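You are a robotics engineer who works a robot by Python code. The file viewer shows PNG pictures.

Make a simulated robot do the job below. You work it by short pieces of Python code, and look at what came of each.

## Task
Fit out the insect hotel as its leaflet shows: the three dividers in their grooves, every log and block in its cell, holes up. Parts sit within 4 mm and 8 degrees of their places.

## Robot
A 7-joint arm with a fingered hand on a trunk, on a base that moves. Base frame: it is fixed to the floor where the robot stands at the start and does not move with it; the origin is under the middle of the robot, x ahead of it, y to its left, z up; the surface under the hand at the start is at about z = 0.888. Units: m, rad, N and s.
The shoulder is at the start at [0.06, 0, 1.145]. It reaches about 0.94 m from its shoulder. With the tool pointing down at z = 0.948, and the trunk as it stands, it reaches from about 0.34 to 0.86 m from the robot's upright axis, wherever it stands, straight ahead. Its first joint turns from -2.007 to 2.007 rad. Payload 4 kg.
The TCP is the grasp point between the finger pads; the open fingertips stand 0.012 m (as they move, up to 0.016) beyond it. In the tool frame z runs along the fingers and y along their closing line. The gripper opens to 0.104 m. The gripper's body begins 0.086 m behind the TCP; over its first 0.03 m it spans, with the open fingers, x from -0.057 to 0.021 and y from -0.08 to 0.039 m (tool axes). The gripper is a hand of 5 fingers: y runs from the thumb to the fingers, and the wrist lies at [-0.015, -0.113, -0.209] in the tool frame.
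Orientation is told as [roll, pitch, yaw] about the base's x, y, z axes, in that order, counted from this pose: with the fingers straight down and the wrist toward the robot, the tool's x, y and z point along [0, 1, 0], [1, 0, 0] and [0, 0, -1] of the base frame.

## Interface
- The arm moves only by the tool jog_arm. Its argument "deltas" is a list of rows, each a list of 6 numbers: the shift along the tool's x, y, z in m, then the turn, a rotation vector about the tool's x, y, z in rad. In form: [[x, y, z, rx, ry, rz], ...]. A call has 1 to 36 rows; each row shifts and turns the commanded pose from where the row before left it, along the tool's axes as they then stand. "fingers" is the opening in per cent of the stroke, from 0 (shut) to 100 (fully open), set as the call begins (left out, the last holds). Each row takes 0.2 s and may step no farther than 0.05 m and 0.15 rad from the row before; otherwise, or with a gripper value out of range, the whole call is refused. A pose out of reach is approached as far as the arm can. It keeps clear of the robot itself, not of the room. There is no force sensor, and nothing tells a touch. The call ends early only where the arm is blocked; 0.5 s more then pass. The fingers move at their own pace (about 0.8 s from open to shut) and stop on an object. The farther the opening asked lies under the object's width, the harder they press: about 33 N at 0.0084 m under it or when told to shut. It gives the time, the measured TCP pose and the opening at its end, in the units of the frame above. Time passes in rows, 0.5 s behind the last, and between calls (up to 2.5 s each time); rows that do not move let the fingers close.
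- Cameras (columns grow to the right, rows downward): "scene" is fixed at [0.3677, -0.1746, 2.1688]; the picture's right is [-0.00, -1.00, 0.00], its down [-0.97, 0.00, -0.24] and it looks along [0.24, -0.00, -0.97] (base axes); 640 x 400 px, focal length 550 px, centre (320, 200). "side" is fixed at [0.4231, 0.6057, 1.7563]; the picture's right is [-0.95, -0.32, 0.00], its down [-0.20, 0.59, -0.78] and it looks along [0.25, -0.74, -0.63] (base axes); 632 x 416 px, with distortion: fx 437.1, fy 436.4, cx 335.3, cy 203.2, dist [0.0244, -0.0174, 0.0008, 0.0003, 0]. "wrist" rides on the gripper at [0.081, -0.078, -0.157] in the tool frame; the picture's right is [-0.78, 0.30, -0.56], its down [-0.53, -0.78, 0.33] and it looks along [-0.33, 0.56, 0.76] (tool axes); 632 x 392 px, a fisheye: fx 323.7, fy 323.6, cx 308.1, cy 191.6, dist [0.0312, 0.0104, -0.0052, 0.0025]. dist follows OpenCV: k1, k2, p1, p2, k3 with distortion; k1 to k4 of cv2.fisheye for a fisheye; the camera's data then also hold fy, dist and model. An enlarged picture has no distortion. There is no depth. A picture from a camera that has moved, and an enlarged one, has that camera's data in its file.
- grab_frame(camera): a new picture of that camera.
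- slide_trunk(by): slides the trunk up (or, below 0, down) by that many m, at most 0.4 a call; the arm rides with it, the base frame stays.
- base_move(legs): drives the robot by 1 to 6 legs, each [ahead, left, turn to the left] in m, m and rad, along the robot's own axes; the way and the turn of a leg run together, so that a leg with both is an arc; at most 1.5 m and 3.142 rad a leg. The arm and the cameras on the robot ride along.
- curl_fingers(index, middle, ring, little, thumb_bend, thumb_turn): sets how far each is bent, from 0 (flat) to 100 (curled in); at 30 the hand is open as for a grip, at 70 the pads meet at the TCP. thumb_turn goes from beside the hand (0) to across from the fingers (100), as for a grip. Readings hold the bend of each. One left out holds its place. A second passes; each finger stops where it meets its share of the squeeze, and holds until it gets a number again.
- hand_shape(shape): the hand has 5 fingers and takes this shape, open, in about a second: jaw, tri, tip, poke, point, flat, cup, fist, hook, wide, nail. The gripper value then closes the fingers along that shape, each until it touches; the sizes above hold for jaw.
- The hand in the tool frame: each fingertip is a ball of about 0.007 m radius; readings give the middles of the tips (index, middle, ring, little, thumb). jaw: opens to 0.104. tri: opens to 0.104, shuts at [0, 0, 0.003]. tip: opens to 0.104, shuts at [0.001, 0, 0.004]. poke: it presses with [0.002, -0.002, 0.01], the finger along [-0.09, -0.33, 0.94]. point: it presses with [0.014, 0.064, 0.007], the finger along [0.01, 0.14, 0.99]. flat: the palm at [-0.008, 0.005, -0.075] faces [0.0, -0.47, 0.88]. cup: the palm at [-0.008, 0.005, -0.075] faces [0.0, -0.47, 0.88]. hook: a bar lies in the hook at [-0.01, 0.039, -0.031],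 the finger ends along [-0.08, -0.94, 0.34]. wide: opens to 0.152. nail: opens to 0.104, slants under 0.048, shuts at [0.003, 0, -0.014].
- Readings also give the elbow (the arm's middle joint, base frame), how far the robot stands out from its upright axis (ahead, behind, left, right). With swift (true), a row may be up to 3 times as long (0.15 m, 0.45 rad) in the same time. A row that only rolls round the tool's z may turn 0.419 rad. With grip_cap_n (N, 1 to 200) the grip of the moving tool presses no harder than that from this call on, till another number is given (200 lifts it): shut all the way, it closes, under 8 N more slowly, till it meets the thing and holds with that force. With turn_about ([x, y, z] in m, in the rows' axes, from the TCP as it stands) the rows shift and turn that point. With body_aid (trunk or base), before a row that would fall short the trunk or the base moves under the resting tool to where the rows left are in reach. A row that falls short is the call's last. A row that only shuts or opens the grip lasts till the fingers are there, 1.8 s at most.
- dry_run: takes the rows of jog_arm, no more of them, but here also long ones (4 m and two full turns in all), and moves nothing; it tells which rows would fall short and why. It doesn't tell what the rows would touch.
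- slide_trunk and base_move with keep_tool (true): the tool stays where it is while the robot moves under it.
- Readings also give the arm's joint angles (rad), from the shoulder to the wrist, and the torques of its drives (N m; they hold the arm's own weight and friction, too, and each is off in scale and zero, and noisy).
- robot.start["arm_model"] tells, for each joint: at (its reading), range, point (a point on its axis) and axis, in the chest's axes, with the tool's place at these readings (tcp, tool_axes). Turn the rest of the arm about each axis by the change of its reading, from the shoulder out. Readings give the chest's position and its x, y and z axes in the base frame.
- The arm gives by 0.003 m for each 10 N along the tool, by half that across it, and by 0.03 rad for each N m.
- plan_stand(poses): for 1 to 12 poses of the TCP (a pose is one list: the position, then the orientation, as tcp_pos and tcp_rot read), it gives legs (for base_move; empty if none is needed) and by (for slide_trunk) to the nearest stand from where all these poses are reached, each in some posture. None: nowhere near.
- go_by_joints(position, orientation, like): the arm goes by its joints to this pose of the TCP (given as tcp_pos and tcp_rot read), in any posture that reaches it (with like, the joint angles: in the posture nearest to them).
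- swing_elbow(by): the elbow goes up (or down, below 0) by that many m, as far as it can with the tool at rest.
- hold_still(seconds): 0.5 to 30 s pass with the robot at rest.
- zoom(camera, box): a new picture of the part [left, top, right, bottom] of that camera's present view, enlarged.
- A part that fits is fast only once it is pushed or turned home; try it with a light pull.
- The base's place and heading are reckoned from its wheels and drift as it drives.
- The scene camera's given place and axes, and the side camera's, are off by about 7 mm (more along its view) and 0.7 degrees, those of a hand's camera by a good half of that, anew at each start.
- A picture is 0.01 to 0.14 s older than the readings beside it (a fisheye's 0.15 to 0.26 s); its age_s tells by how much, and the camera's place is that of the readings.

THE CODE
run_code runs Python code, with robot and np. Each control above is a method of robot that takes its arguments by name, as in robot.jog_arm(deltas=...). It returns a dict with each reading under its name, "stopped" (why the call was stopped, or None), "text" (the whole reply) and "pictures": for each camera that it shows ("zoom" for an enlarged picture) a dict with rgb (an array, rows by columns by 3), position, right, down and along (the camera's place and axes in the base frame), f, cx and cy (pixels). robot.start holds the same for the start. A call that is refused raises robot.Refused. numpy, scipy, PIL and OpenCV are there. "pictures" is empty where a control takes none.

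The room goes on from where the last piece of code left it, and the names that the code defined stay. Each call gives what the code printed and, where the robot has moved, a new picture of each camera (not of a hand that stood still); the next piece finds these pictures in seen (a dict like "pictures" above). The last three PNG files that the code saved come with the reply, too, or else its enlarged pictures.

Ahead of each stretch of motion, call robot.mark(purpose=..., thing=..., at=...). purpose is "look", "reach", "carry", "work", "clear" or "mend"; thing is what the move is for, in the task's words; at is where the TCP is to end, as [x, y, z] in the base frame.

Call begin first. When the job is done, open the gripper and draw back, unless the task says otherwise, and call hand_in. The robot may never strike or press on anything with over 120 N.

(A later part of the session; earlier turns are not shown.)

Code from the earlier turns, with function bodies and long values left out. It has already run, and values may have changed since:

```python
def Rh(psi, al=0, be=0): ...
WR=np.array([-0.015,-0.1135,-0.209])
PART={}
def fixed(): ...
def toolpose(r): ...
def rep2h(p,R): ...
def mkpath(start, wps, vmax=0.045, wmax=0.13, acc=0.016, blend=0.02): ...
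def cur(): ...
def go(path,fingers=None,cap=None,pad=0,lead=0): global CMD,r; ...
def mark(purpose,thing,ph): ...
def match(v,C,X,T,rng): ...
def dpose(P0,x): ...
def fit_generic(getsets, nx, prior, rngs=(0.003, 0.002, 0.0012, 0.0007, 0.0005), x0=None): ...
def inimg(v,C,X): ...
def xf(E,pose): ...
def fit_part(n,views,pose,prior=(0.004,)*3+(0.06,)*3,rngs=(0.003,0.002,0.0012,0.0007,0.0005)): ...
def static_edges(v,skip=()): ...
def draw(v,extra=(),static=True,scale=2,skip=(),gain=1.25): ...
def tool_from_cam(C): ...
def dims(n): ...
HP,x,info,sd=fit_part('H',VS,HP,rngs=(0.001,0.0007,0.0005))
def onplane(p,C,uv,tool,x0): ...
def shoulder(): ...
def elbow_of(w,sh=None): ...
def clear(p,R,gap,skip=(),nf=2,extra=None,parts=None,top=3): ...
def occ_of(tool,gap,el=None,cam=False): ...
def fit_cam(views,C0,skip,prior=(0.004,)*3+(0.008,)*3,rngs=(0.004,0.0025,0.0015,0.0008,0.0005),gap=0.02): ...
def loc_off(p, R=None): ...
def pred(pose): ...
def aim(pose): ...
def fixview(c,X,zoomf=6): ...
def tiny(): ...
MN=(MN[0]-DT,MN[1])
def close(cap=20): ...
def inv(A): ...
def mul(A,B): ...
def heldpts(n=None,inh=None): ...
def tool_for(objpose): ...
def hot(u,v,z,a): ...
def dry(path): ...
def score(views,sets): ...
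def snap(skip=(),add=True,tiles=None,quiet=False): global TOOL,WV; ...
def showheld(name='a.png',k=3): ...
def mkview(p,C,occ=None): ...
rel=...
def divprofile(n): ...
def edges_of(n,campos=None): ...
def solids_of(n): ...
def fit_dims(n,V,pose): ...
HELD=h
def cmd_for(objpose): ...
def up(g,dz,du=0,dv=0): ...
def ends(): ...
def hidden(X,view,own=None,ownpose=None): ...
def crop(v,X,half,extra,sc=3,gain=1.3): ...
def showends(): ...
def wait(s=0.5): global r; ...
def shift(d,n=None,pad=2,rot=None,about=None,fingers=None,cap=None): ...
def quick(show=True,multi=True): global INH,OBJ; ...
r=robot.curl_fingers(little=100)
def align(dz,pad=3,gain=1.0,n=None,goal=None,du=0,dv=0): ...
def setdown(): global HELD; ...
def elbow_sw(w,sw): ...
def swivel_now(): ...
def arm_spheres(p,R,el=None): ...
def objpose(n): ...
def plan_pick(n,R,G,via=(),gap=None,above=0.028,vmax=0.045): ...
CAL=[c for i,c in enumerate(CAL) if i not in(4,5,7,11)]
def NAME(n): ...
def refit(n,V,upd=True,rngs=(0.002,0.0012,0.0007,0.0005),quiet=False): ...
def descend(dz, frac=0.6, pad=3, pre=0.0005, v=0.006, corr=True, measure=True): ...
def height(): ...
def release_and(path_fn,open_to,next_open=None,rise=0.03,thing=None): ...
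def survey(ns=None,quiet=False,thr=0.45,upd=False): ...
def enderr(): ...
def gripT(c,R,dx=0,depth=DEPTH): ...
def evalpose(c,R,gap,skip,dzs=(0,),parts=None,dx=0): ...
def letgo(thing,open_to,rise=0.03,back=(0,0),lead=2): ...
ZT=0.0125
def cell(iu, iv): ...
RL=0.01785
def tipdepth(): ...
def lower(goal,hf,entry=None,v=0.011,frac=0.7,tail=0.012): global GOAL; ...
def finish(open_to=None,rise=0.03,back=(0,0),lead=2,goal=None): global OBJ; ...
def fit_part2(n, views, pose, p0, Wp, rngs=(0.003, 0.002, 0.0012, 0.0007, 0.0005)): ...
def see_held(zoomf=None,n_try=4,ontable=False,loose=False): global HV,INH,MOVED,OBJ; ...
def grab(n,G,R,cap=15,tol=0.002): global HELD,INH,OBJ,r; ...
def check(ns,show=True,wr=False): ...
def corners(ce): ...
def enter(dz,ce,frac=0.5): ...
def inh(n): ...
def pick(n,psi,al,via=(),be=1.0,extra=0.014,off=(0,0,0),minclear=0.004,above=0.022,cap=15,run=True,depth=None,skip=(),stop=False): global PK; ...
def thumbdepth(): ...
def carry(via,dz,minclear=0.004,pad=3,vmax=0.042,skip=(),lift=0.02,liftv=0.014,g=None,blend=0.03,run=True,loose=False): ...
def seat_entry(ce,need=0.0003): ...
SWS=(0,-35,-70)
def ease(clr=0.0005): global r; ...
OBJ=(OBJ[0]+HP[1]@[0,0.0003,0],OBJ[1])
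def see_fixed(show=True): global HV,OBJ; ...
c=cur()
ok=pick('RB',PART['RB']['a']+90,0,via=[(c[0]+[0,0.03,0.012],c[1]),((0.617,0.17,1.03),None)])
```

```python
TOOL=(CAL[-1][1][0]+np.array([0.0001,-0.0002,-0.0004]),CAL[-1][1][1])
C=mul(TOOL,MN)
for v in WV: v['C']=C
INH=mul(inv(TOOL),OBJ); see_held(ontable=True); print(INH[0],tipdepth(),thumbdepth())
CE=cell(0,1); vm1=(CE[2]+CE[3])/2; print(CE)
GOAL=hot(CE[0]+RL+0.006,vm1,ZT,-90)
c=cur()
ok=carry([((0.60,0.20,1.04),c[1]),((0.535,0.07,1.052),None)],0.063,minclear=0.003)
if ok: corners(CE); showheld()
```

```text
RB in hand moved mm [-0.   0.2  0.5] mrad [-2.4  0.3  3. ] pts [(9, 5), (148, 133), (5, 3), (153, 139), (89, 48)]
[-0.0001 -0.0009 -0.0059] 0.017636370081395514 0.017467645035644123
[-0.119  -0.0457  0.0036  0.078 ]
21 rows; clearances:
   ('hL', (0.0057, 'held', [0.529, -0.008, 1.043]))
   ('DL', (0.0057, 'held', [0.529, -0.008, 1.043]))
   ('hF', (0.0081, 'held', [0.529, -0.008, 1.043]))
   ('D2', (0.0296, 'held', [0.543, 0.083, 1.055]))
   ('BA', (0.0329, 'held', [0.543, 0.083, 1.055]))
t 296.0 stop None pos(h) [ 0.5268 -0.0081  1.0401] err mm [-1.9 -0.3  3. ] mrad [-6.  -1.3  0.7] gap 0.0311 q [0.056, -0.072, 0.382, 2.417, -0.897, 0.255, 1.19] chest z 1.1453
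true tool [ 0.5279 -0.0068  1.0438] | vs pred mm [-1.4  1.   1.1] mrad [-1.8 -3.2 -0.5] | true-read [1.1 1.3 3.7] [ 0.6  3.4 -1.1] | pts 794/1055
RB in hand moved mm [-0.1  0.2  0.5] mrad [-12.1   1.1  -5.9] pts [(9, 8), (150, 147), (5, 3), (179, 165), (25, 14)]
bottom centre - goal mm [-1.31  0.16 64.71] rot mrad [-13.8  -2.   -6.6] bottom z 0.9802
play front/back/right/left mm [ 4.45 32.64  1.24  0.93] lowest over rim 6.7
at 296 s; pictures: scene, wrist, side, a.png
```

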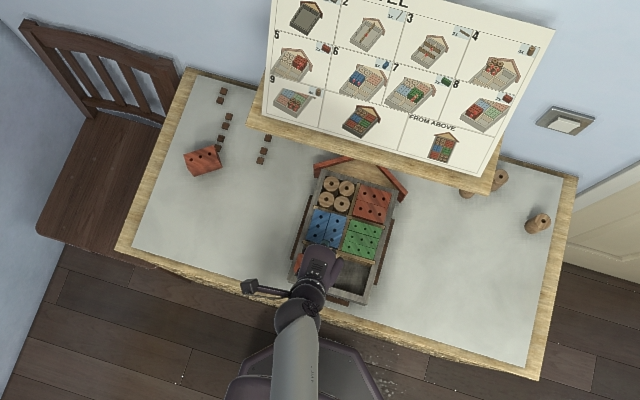

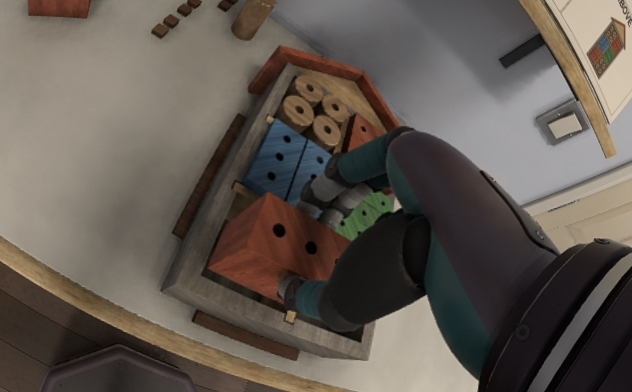

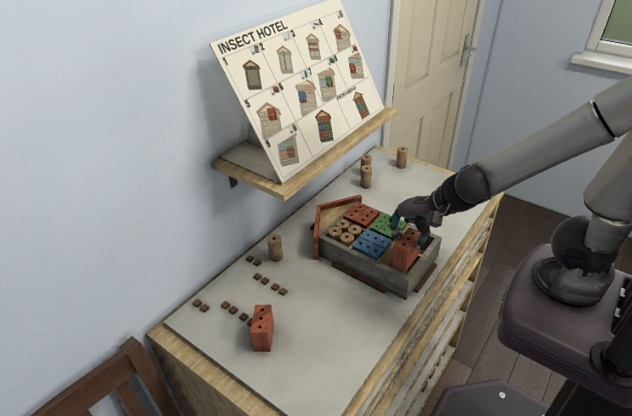

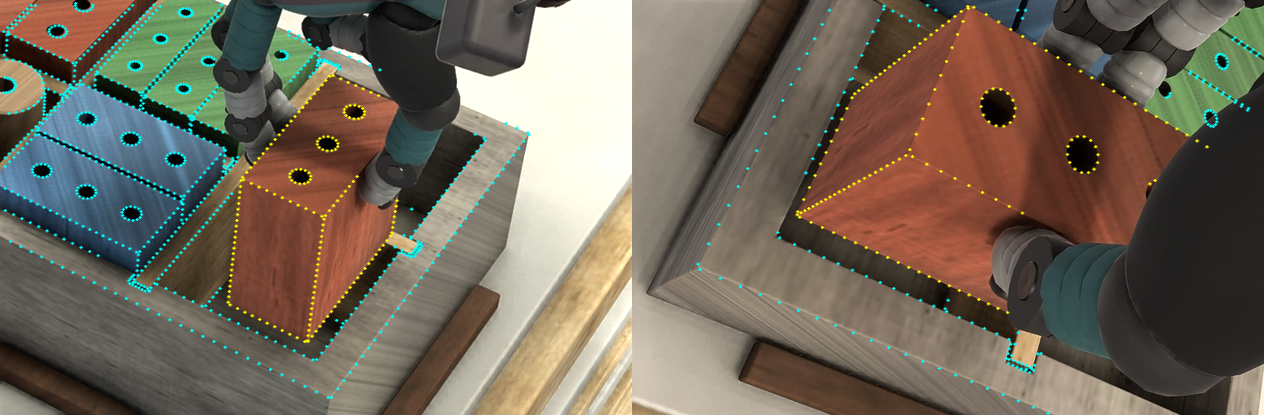

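```python
descend(height()-0.0530,frac=0.6,v=0.005,pad=2,pre=0.001); corners(CE); showheld()
```

```text
t 297.3 stop None pos(h) [ 0.5281 -0.0088  1.0286] err mm [-2.  -0.4  3.2] mrad [-5.2 -0.8 -3.1] gap 0.0311 q [0.084, -0.031, 0.401, 2.429, -1.077, 0.225, 1.365] chest z 1.1453
true tool [ 0.5291 -0.0086  1.0322] | vs pred mm [-1.  -0.4  0.7] mrad [-3.1 -0.1 -3.7] | true-read [1.  0.2 3.6] [-1.8  5.4 -1. ] | pts 805/1024
RB in hand moved mm [ 0.1 -0.  -0.3] mrad [ 2.9 -0.4 -0.6] pts [(9, 8), (150, 139), (5, 3), (165, 153), (32, 15)]
bottom centre - goal mm [-0.26 -1.09 52.75] rot mrad [-4.2  1.2 -6.9] bottom z 0.9682
play front/back/right/left mm [ 5.49 31.59 -0.01  2.17] lowest over rim -4.9
at 297 s; pictures: scene, wrist, side, a.png
```

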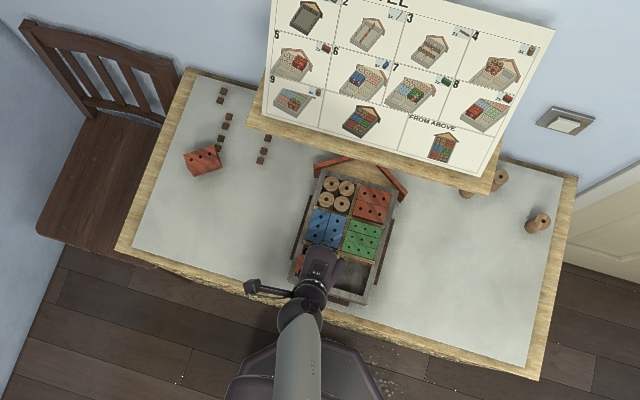

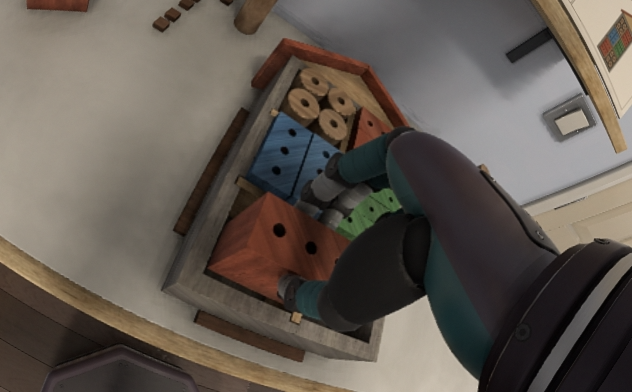

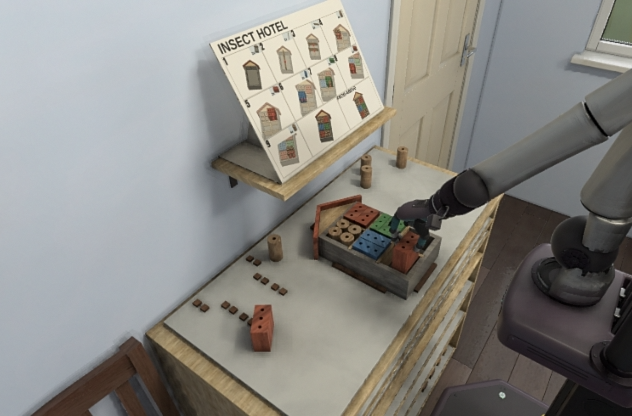

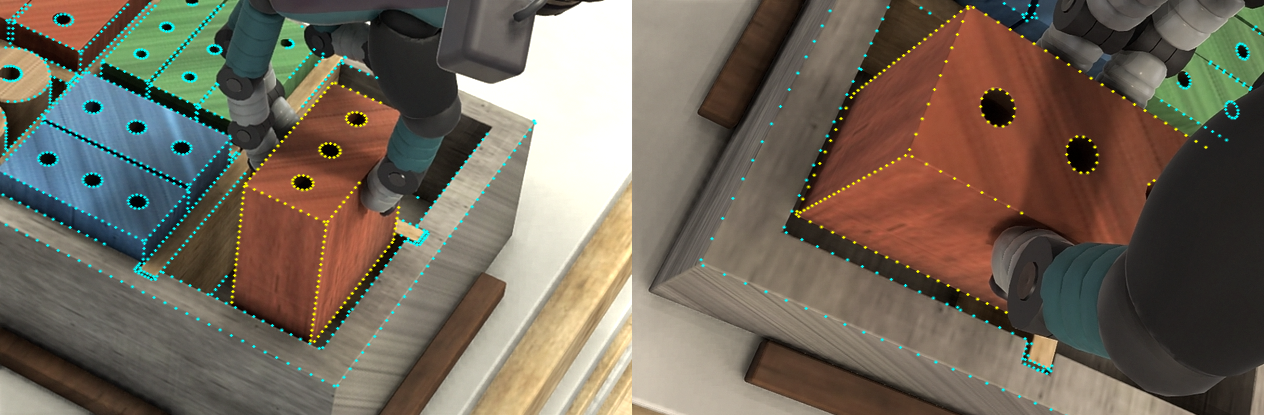

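```python
ent=up(GOAL,0,du=-0.002,dv=-0.0003)
lower(hot(CE[0]+RL-0.0002,vm1-0.0003,ZT,-90),thumbdepth()-0.0125+0.0012,entry=ent,frac=0.6); corners(CE); print(height(),thumbdepth()); showheld()
```

```text
t 299.4 stop None pos(h) [ 0.5223 -0.0092  0.9839] err mm [-1.8 -1.5  5.1] mrad [-2.6  2.7 -1.1] gap 0.0311 q [0.094, 0.136, 0.431, 2.485, -1.955, 0.276, 2.238] chest z 1.1453
true tool [ 0.524  -0.0086  0.9867] | vs pred mm [ 0.2 -0.7  1.1] mrad [-0.7  3.4  1.3] | true-read [1.7 0.7 2.8] [-1.8  6.   0.5] | pts 509/623
RB in hand moved mm [-0.3  0.1 -0.4] mrad [-3.4 -5.7 -3.1] pts [(9, 6), (89, 42), (5, 0), (106, 92), (26, 14)]
bottom centre - goal mm [ 0.83 -0.6   6.85] rot mrad [-2.4 -1.1 -2.4] bottom z 0.9223
play front/back/right/left mm [ 0.54 36.85  0.26  2.06] lowest over rim -50.8
0.006854154959899931 0.016989937900233835
at 299 s; pictures: scene, wrist, side, a.png
```

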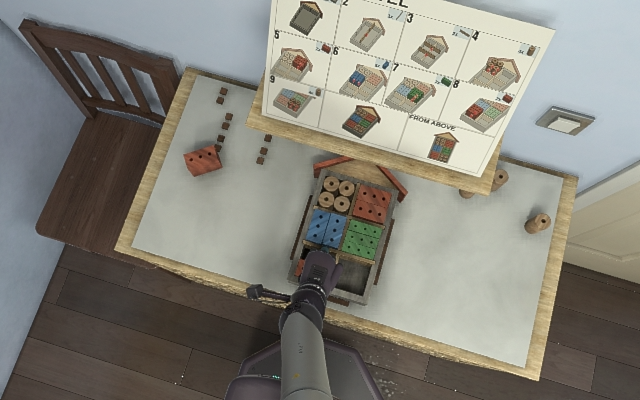

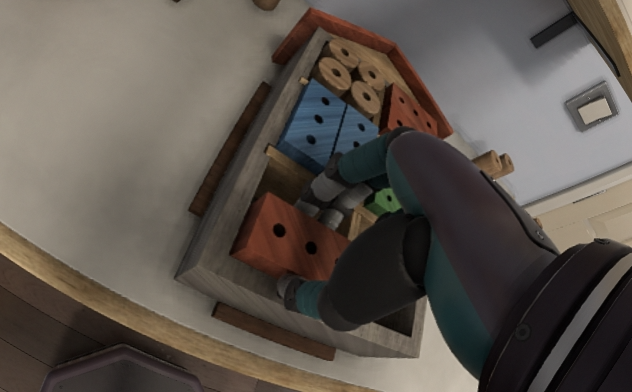

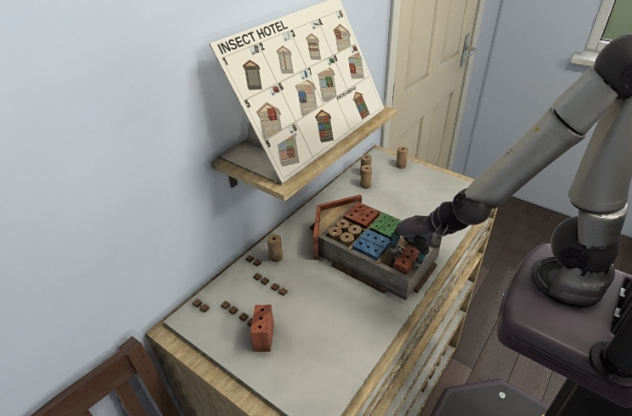

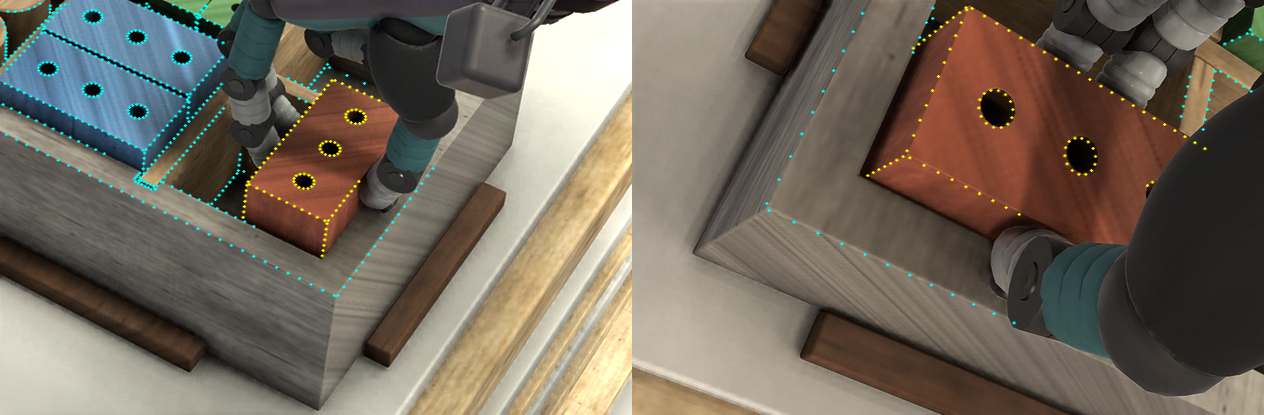

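```python
shift([-0.0009,0.0003,-0.001],n=1,pad=0)
mark('clear',NAME(HELD),cur()[0]+[0,0,0.03])
ease()
GOAL=hot(CE[0]+RL+0.0003,vm1-0.0005,ZT,-90)
finish(open_to=(0.0357+0.014)/0.00104,rise=0.034,lead=0)
check(['RB'])
c=cur(); print(c[0])
pick('RA',PART['RA']['a']+90,0,via=[(c[0]+[0.005,0.03,0.012],c[1]),((0.66,0.25,1.03),None)],run=False); dry(PK[4])
```

```text
t 299.9 stop None pos(h) [ 0.522  -0.009   0.9837] err mm [-1.2 -1.5  5.9] mrad [-2.6  2.7 -1.1] gap 0.0311 q [0.094, 0.134, 0.433, 2.487, -1.958, 0.278, 2.243] chest z 1.1453
asked 56.84615384615384 55.84615384615384 55.38461538461539 gap 0.0336 [55.0, 55.0, 99.0, 100.0, 57.0, 100.0] [ 0.0088  0.0252  0.0043 -0.0098  0.0265  0.004  -0.0004 -0.0228  0.0024]
t 302.7 stop None pos(h) [ 0.5205 -0.0074  1.0164] err mm [-2.6  0.1  4.6] mrad [-3.6  2.7  0.8] gap 0.0503 q [0.075, -0.003, 0.403, 2.461, -1.321, 0.211, 1.614] chest z 1.1453
RB in hotel mm [-99.9   41.24  12.3 ] yaw -88.49 pts [(115, 103), (22, 14)]
[ 0.5231 -0.0075  1.0118]
14 rows; clearances:
   ('RA', (0.0066, 'f1', [0.701, 0.318, 0.979]))
   ('RB', (0.0222, 'th', [0.524, -0.005, 1.015]))
   ('hF', (0.0306, 'th', [0.524, -0.005, 1.015]))
   ('BA', (0.0336, 'f0', [0.524, -0.005, 1.015]))
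   ('BB', (0.0351, 'f1', [0.524, -0.005, 1.015]))
reach 0.534
NOT RUN
every row is in reach
at 303 s; pictures: scene, wrist, side, b.png
```

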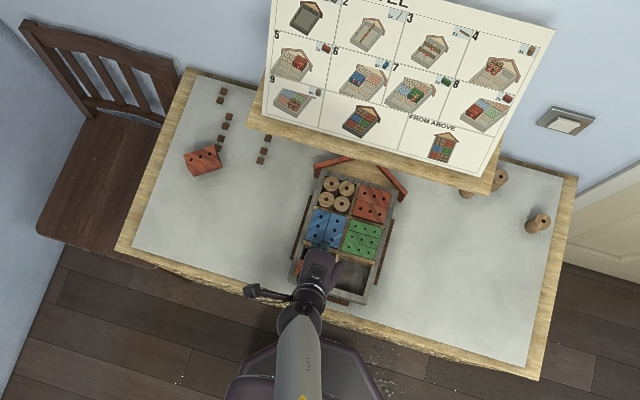

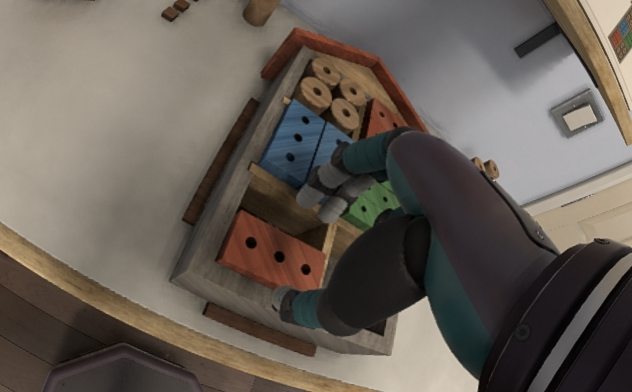

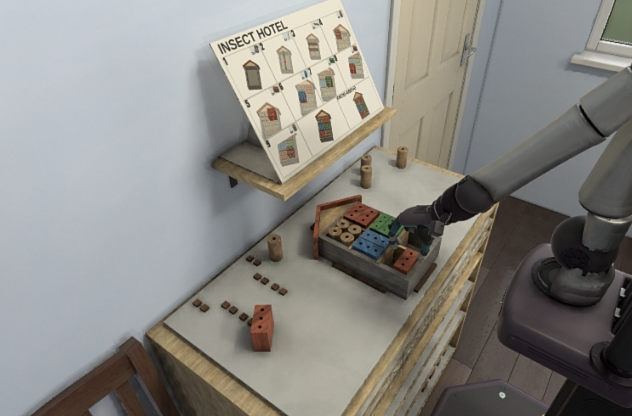

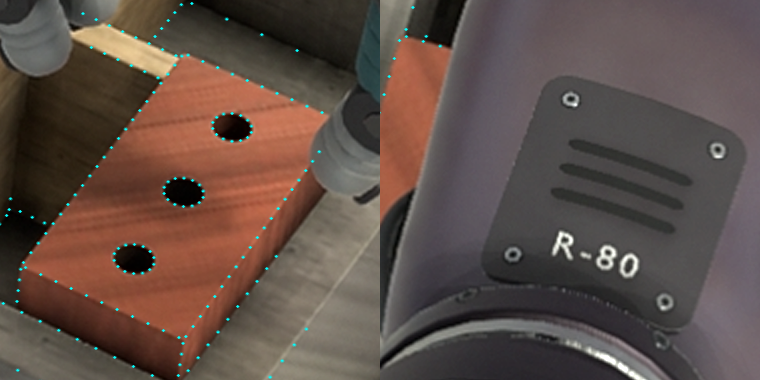

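```python
c=cur()
ok=pick('RA',PART['RA']['a']+90,0,via=[(c[0]+[0.005,0.03,0.012],c[1]),((0.66,0.25,1.03),None)])
if ok: showheld(); check(['RB']); print(inh('D2'),inh('BA'),inh('BB'))
```

```text
14 rows; clearances:
   ('RA', (0.0066, 'f0', [0.701, 0.318, 0.979]))
   ('RB', (0.0222, 'th', [0.524, -0.005, 1.015]))
   ('hF', (0.0306, 'th', [0.524, -0.005, 1.015]))
   ('BA', (0.0336, 'f0', [0.524, -0.005, 1.015]))
   ('BB', (0.0351, 'f1', [0.524, -0.005, 1.015]))
reach 0.534
t 306.2 stop None pos(h) [0.6996 0.3187 0.9647] err mm [-0.9  0.1  1. ] mrad [-3.5  4.8  0.7] gap 0.0495 q [-0.264, 0.913, 0.654, 1.424, -1.22, 0.464, 0.909] chest z 1.1443
true tool [0.7    0.3173 0.9679] | vs pred mm [-1.2 -0.7 -0.8] mrad [-2.4 -0.6 -0.8] | true-read [ 0.4 -1.4  3.2] [-5.8  2.5 -3.6] | pts 172/184
off grip mm (x,y,z tool) [ 0.1 -1.4  0.7] swivel -28
t 308.4 stop None pos(h) [0.6999 0.3186 0.9648] err mm [-0.6 -0.1  1.1] mrad [-3.5  4.8  0.7] gap 0.0305 q [-0.262, 0.913, 0.656, 1.422, -1.218, 0.466, 0.906] chest z 1.1443
gap 0.0315 [59.0, 59.0, 100.0, 100.0, 57.0, 100.0] [ 0.0083  0.0215  0.004  -0.0094  0.0212  0.0029  0.0003 -0.0244  0.0023]
true tool [0.7024 0.3165 0.9663] | vs pred mm [ 1.8 -1.1 -1.9] mrad [ 0.7 -0.1 -0.9] | true-read [ 2.2 -1.9  1.2] [-4.   2.7 -4.1] | pts 9/9
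RA in hand moved mm [-0.4 -2.  -0.3] mrad [ 10.4 -15.9   6.7] pts [(10, 9), (148, 122), (5, 3), (176, 171)]
RB in hotel mm [-100.14   41.78   12.87] yaw -88.44 pts [(126, 122)]
[-0.0417 -0.0003  0.0002] [-0.001   0.0598  0.0121] [0.0005 0.0217 0.0122]
at 309 s; pictures: scene, wrist, side, a.png, b.png
```

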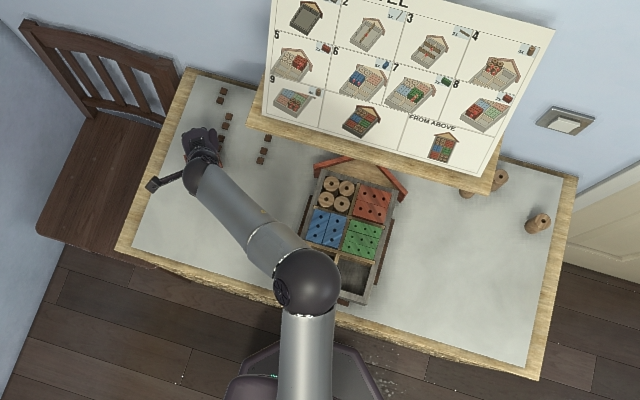

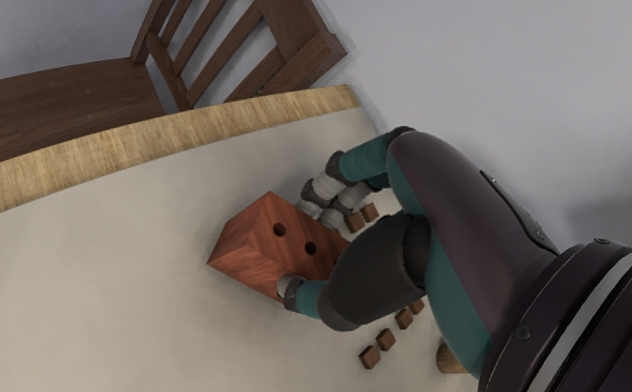

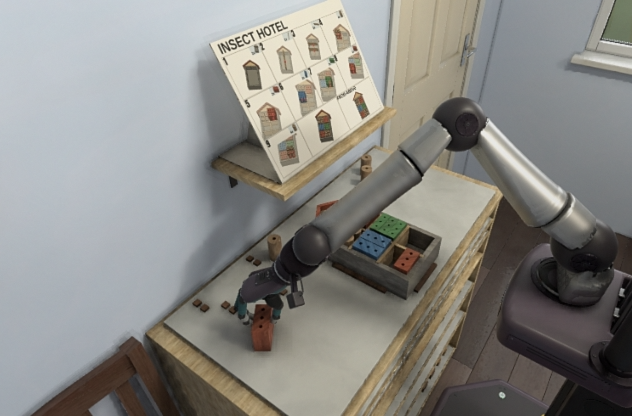

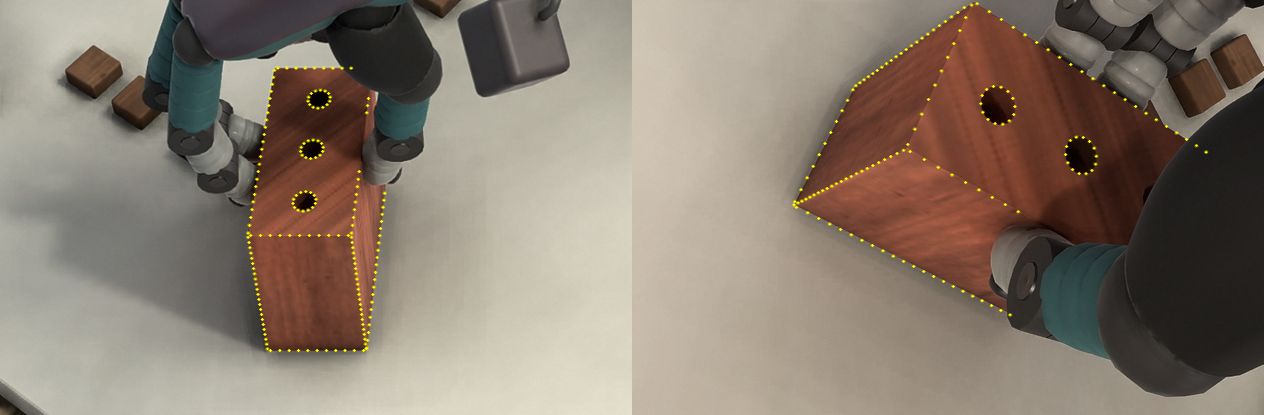

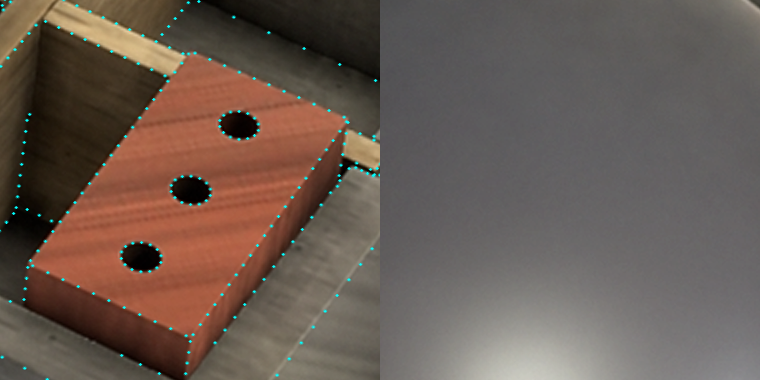

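```python
def retool(d=(0,0,0)):
    # the second look of grab has few landmarks: use the first one's tool pose plus the change in the readings
    global TOOL,INH
    c0,t0,rp0=CAL[-1]; rp=rep2h(*toolpose(r)); TOOL=(t0[0]+rp[0]-rp0[0],rp[1]@rp0[1].T@t0[1]); C=mul(TOOL,MN)
    for v in WV: v['C']=C
    INH=mul(inv(TOOL),OBJ); see_held(ontable=True); print(INH[0],tipdepth(),thumbdepth())
retool()
GOAL=hot(-0.0612,vm1,ZT,-90)
c=cur()
ok=carry([((0.685,0.29,1.045),c[1]),((0.57,0.08,1.066),None)],0.074,minclear=0.003)
if ok: corners(CE); showheld()
```

```text
RA in hand moved mm [-0.4  0.5  0.2] mrad [2.6 4.9 2.8] pts [(10, 9), (153, 133), (5, 3), (180, 132)]
[-0.0004 -0.0003 -0.0048] 0.015458712199032942 0.015458712199032935
17 rows; clearances:
   ('RB', (0.0043, 'held', [0.563, -0.008, 1.055]))
   ('BA', (0.0077, 'held', [0.563, -0.008, 1.055]))
   ('BB', (0.009, 'held', [0.563, -0.006, 1.055]))
   ('GC', (0.0146, 'held', [0.563, -0.008, 1.055]))
   ('D2', (0.0171, 'held', [0.563, -0.004, 1.055]))
t 314.3 stop None pos(h) [ 0.5614 -0.0086  1.0528] err mm [-1.1 -0.9  3.8] mrad [-3.7  2.1 -4.2] gap 0.0314 q [0.232, 0.002, 0.511, 2.302, -0.707, 0.274, 0.918] chest z 1.1466
true tool [ 0.5618 -0.0084  1.0556] | vs pred mm [-0.7 -0.9  0.8] mrad [-0.7  1.  -4. ] | true-read [0.4 0.2 2.8] [-1.3  4.4 -0.4] | pts 844/1152
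RA in hand moved mm [-0.4  0.4  0.7] mrad [-3.1 -0.5 -0.6] pts [(10, 9), (151, 143), (5, 3), (180, 165), (27, 12)]
bottom centre - goal mm [-1.17 -0.79 75.61] rot mrad [-3.6  0.7 -4.7] bottom z 0.9911
play front/back/right/left mm [38.61 -1.38  0.33  1.9 ] lowest over rim 18.0
at 314 s; pictures: scene, wrist, side, a.png
```

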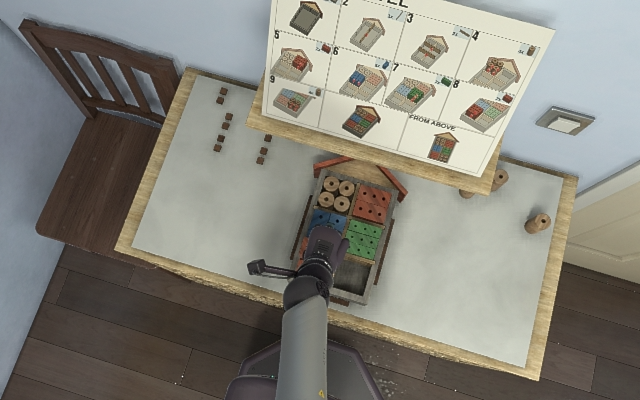

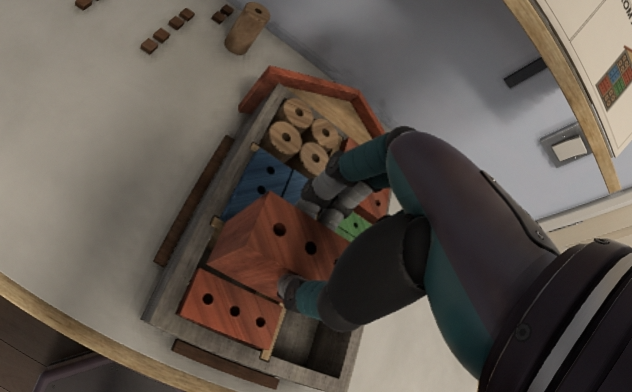

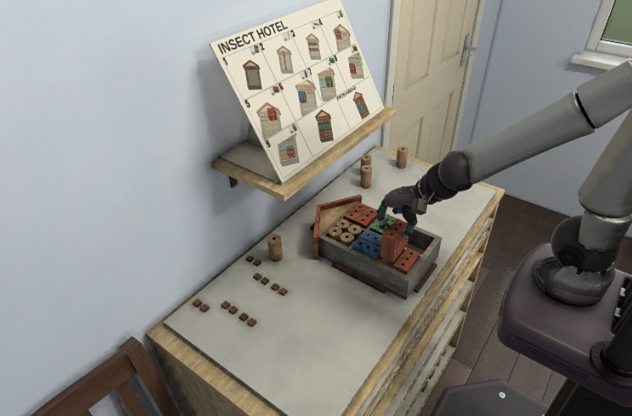

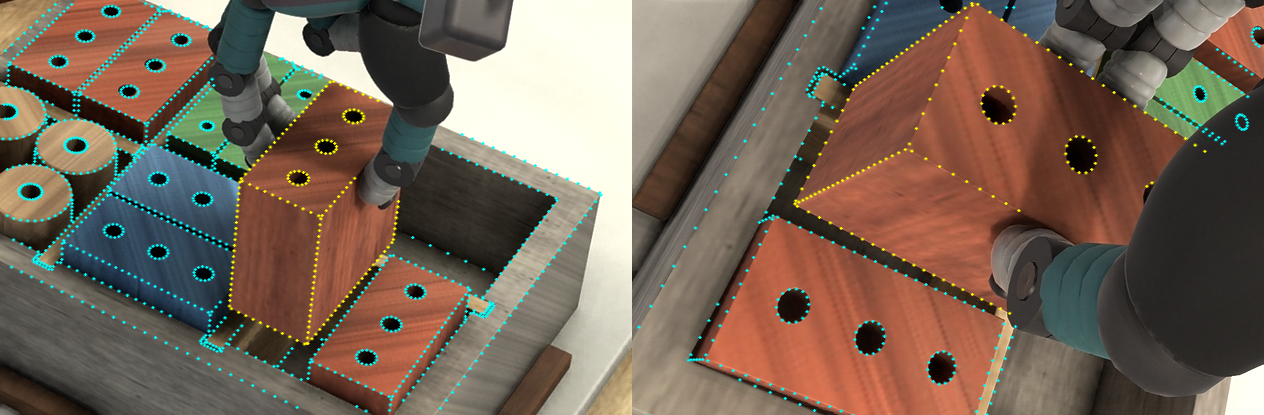

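```python
snap(add=False); check(['RB'],show=False,wr=True)
c=cur(); b=OBJ[0]+OBJ[1]@[0,0,-0.07]; q=(b-HP[0])@HP[1]; print(q)
p1=c[0]+HP[1]@[-0.0614-q[0],vm1-q[1],-0.001]; p2=p1+HP[1]@[0,0,-(height()-0.0612)+0.001]; p3=p2+HP[1]@[-0.0036,0,0]
go([(p1,c[1])]+mkpath((p1,c[1]),[(p2,c[1],0.006),(p3,c[1],0.002)],acc=0.005,blend=0.002),pad=2)
GOAL=hot(-0.0647,vm1,ZT,-90)
snap(skip=['RB']); see_held(); rel(); corners(CE); check(['RB'],show=False,wr=True); showheld()
```

```text
true tool [ 0.5618 -0.0084  1.0555] | vs pred mm [-0.6 -0.7  0.7] mrad [-0.6  0.8 -3.3] | true-read [0.4 0.2 2.7] [-1.3  4.3 -0.4] | pts 840/1150
RB in hotel mm [-100.05   41.47   12.54] yaw -88.46 pts [(126, 121), (15, 8), (133, 125)]
[-0.0624  0.04    0.0181]
t 316.0 stop None pos(h) [ 0.5588 -0.0066  1.039 ] err mm [-1.1  0.3  4.4] mrad [-3.7  3.1 -2.2] gap 0.0314 q [0.206, 0.04, 0.499, 2.323, -0.915, 0.251, 1.129] chest z 1.1466
true tool [ 0.5608 -0.0068  1.0413] | vs pred mm [1.1 0.2 0.6] mrad [-0.4  0.5 -2.2] | true-read [ 2.1 -0.2  2.3] [-0.8  3.4 -1.5] | pts 693/939
RA in hand moved mm [-0.9  0.1  0.6] mrad [ 0.8 -2.1  2.9] pts [(10, 2), (127, 39), (5, 0), (155, 141), (27, 13)]
bottom centre - goal mm [ 0.58  0.97 61.87] rot mrad [-2.3 -1.5 -1. ] bottom z 0.9773
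play front/back/right/left mm [37.    0.5   2.15  0.21] lowest over rim 4.3
RB in hotel mm [-100.29   41.16   12.26] yaw -89.11 pts [(98, 69), (9, 6), (102, 89)]
at 316 s; pictures: scene, wrist, side, a.png
```

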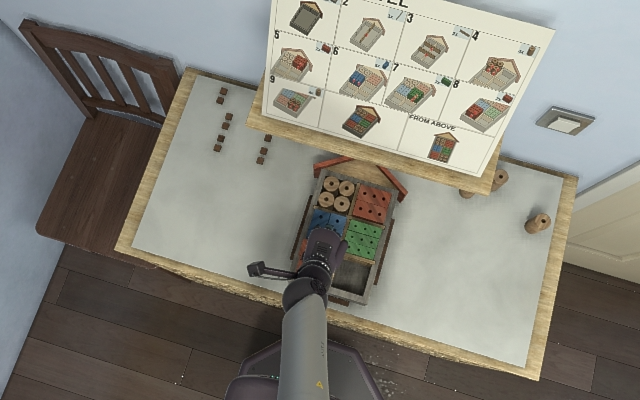

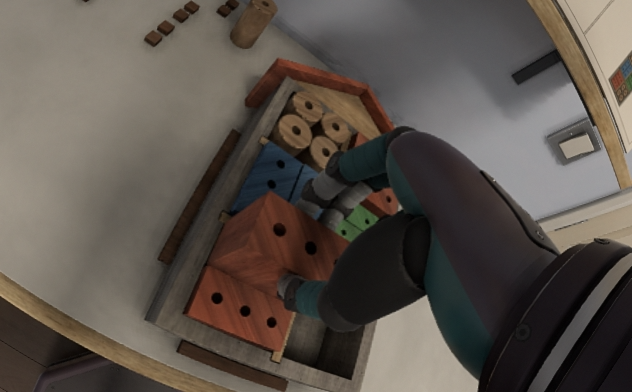

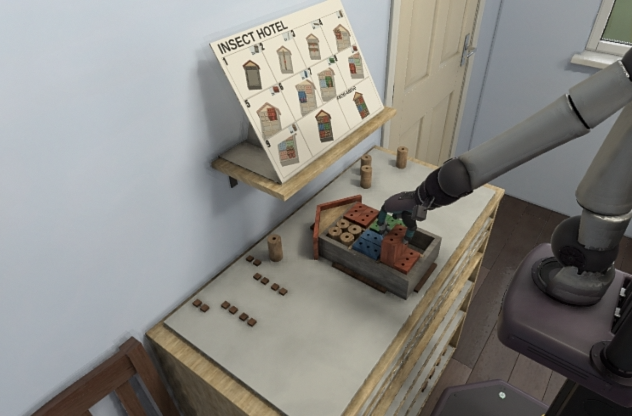

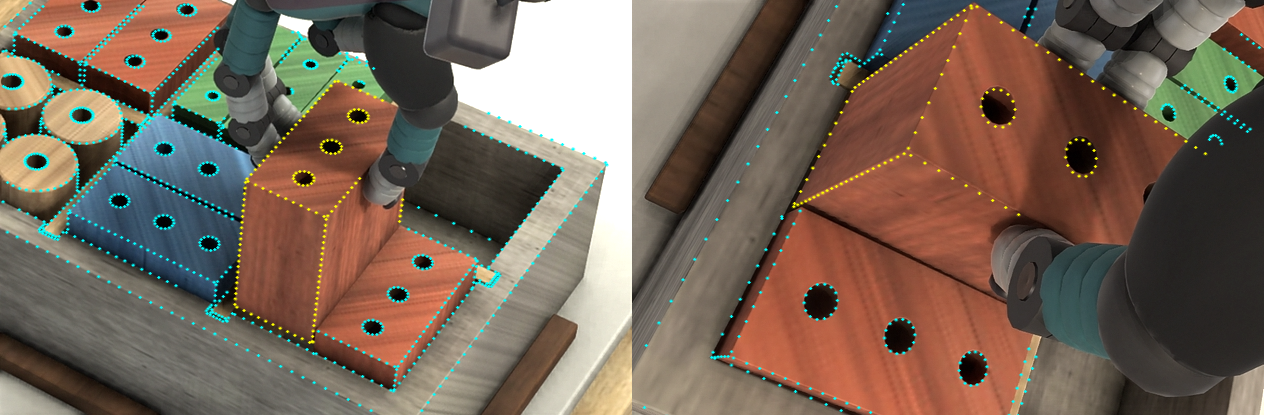

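```python
c=cur(); p1=c[0]+HP[1]@[-0.0009,-0.0005,-0.0008]; p2=p1+HP[1]@[0,0,-0.0008]
go([(p1,c[1]),(p2,c[1])]+mkpath((p2,c[1]),[(p2+HP[1]@[0,0,-0.007],c[1],0.003)],acc=0.005),pad=2)
snap(skip=['RB']); see_held(); rel(); corners(CE); check(['RB'],show=False,wr=True); showheld()
```

```text
t 317.5 stop None pos(h) [ 0.5579 -0.0068  1.0302] err mm [-1.1  0.5  4.2] mrad [-3.7  3.1 -2.2] gap 0.0314 q [0.183, 0.065, 0.482, 2.335, -1.052, 0.243, 1.267] chest z 1.1466
true tool [ 0.559  -0.0071  1.0334] | vs pred mm [0.1 0.4 1.1] mrad [-1.4 -0.1 -1.7] | true-read [ 1.1 -0.2  3.2] [-1.7  3.  -1.4] | pts 698/917
RA in hand moved mm [ 0.9  0.2 -0.7] mrad [-7.9 -3.3 -1.8] pts [(10, 9), (123, 99), (5, 3), (133, 120), (28, 13)]
bottom centre - goal mm [-0.03  0.22 53.3 ] rot mrad [-11.1  -5.2  -2.6] bottom z 0.9687
play front/back/right/left mm [36.32  1.06  1.38  0.94] lowest over rim -4.7
RB in hotel mm [-101.12   41.15   12.42] yaw -90.13 pts [(95, 89), (8, 5), (94, 91)]
at 318 s; pictures: scene, wrist, side, a.png
```

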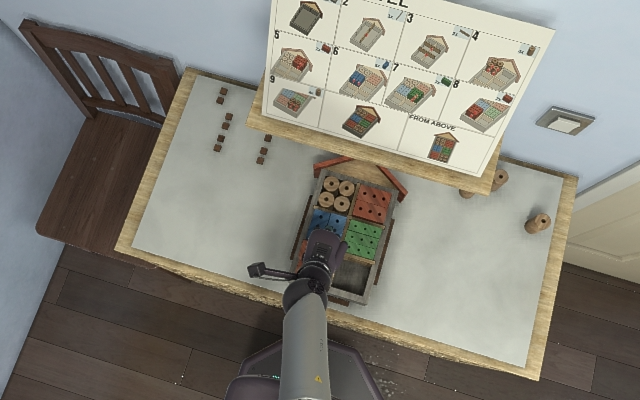

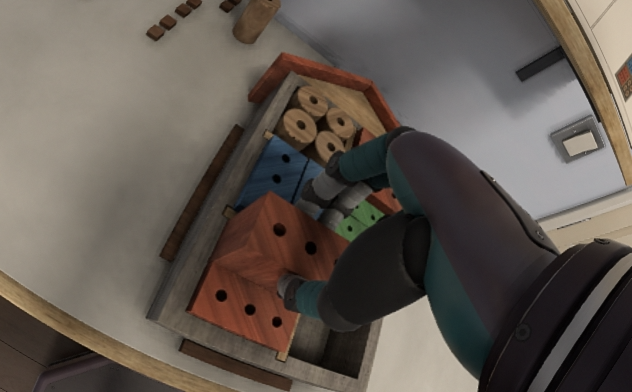

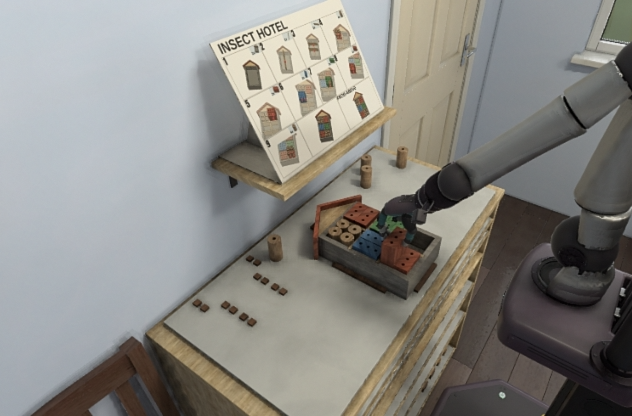

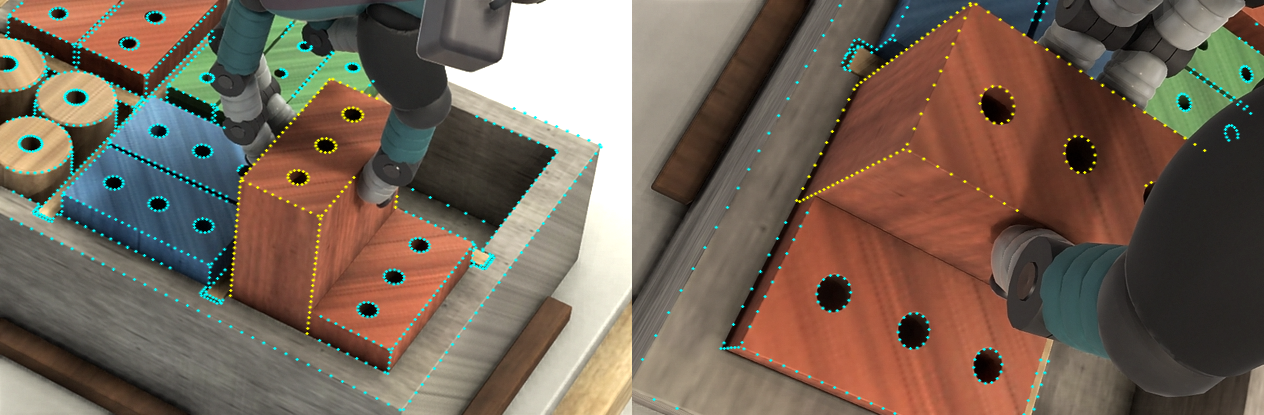

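```python
td=tipdepth(); print(td,height())
c=cur(); dz=height()-(td+0.0010)
go(mkpath(c,[(c[0]+HP[1]@[0.0004,0.0002,-dz],c[1],0.008)],acc=0.005),pad=2); snap(); see_held(); rel(); print(height(),tipdepth()); showheld()
```

```text
0.016441975732688796 0.05329010794190883
t 319.2 stop None pos(h) [ 0.5583 -0.0071  0.9943] err mm [-1.  -0.1  4.2] mrad [-3.7  3.1 -2.2] gap 0.0314 q [0.168, 0.183, 0.483, 2.367, -1.66, 0.264, 1.864] chest z 1.144
true tool [ 0.5589 -0.0066  0.9976] | vs pred mm [-0.5  0.8  0.7] mrad [-1.8 -1.6 -1.9] | true-read [0.6 0.5 3.3] [-1.3  2.3 -2.1] | pts 646/800
RA in hand moved mm [ 0.2 -0.2 -0. ] mrad [ 2.  -3.5  3.3] pts [(10, 9), (94, 82), (5, 3), (111, 93), (21, 13)]
bottom centre - goal mm [ 0.37  0.56 17.52] rot mrad [-8.6 -9.4  0. ] bottom z 0.933
0.017517757205924026 0.016721734152284284
at 319 s; pictures: scene, wrist, side, a.png
```

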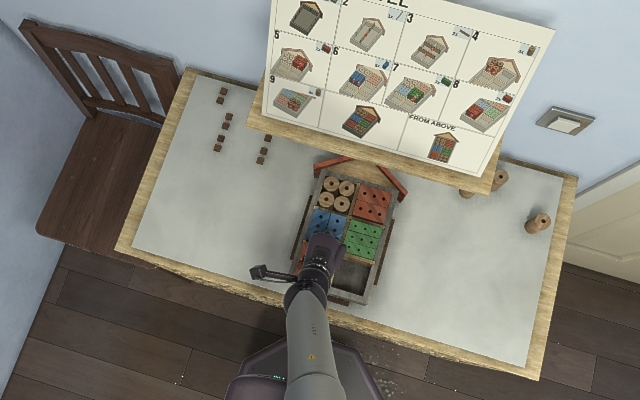

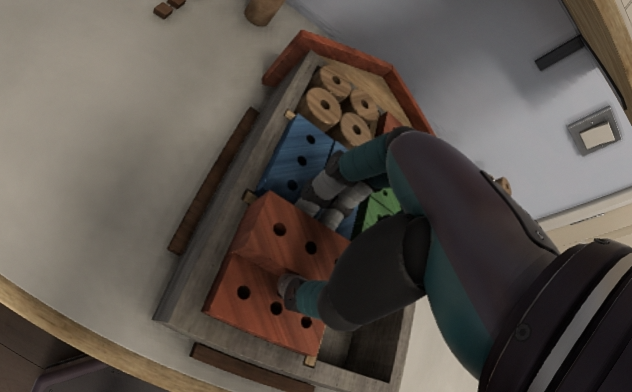

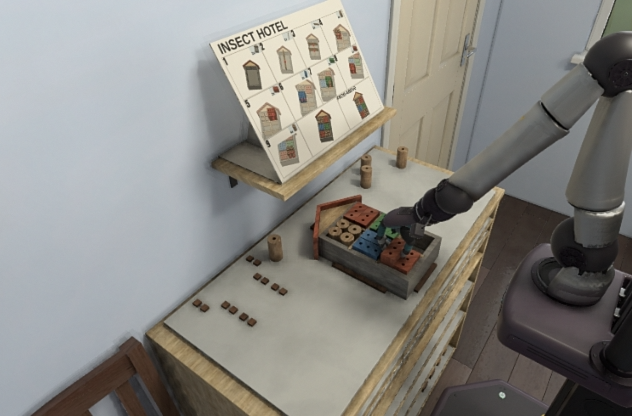

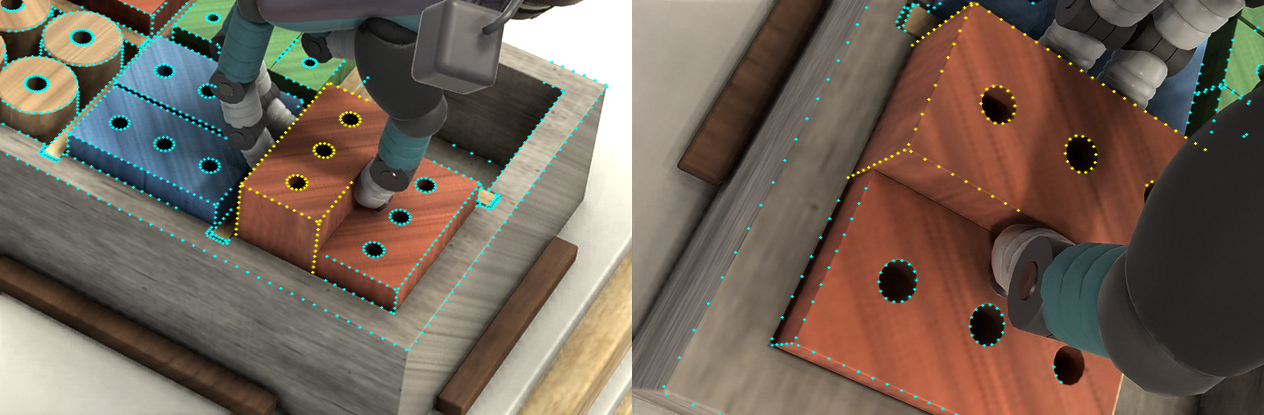

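```python
finish(open_to=(0.0357+0.012)/0.00104,rise=0.028)
check(['RA','RB'])
print(survey(['LC','LF','LG','LH'],upd=True)); print(SWS); print({k:(np.round(v[0],3),np.round(v[1],3)) if len(v)==2 else v for k,v in fixed().items()})
```

```text
t 321.4 stop None pos(h) [ 0.5572 -0.0078  1.0216] err mm [-2.1 -0.7  3.5] mrad [-3.7  3.1 -2.2] gap 0.0479 q [0.218, 0.086, 0.522, 2.344, -1.178, 0.243, 1.391] chest z 1.1439
RA in hotel mm [-64.9   41.29  12.2 ] yaw -90.08 pts [(98, 87), (13, 11)]
RB in hotel mm [-101.02   40.98   12.01] yaw -89.82 pts [(94, 85), (3, 3)]
LC moved mm [0. 0. 0.] yaw 0.0 pts 120/144 
LF moved mm [ 0.2 -0.2 -0. ] yaw -0.0 pts 202/288 
LG moved mm [ 0.1 -0.  -0. ] yaw 0.0 pts 145/199 
LH moved mm [ 0.1 -0.1 -0. ] yaw 0.0 pts 128/166 
[]
(0, -35, -70)
{'shelf': (array([ 0.838 , -0.0485,  1.201 ]), array([0.112 , 0.2345, 0.011 ]), 0), 'leaflet': (array([ 0.85  , -0.0475,  1.405 ]), array([0.1   , 0.2125, 0.195 ]), 0), 'wall': (array([1.0715, 0.    , 1.5   ]), array([0.1285, 2.    , 1.5   ]), 0), 'table': (array([ 0.6985, -0.047 ,  0.4515]), array([0.2515, 0.509 , 0.4515]), 0), 'hF': (array([ 0.4973, -0.0485,  0.9365]), array([0.007 , 0.092 , 0.0365]), 0), 'hB': (array([ 0.7493, -0.0485,  0.9365]), array([0.007 , 0.092 , 0.0365]), 0), 'hL': (array([0.6233, 0.0365, 0.9365]), array([0.133 , 0.007 , 0.0365]), 0), 'hR': (array([ 0.6233, -0.1335,  0.9365]), array([0.133 , 0.007 , 0.0365]), 0), 'roof': (array([ 0.7898, -0.0485,  0.9425]), array([0.0335, 0.11  , 0.0425]), 0)}
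at 321 s; pictures: scene, wrist, side, b.png
```

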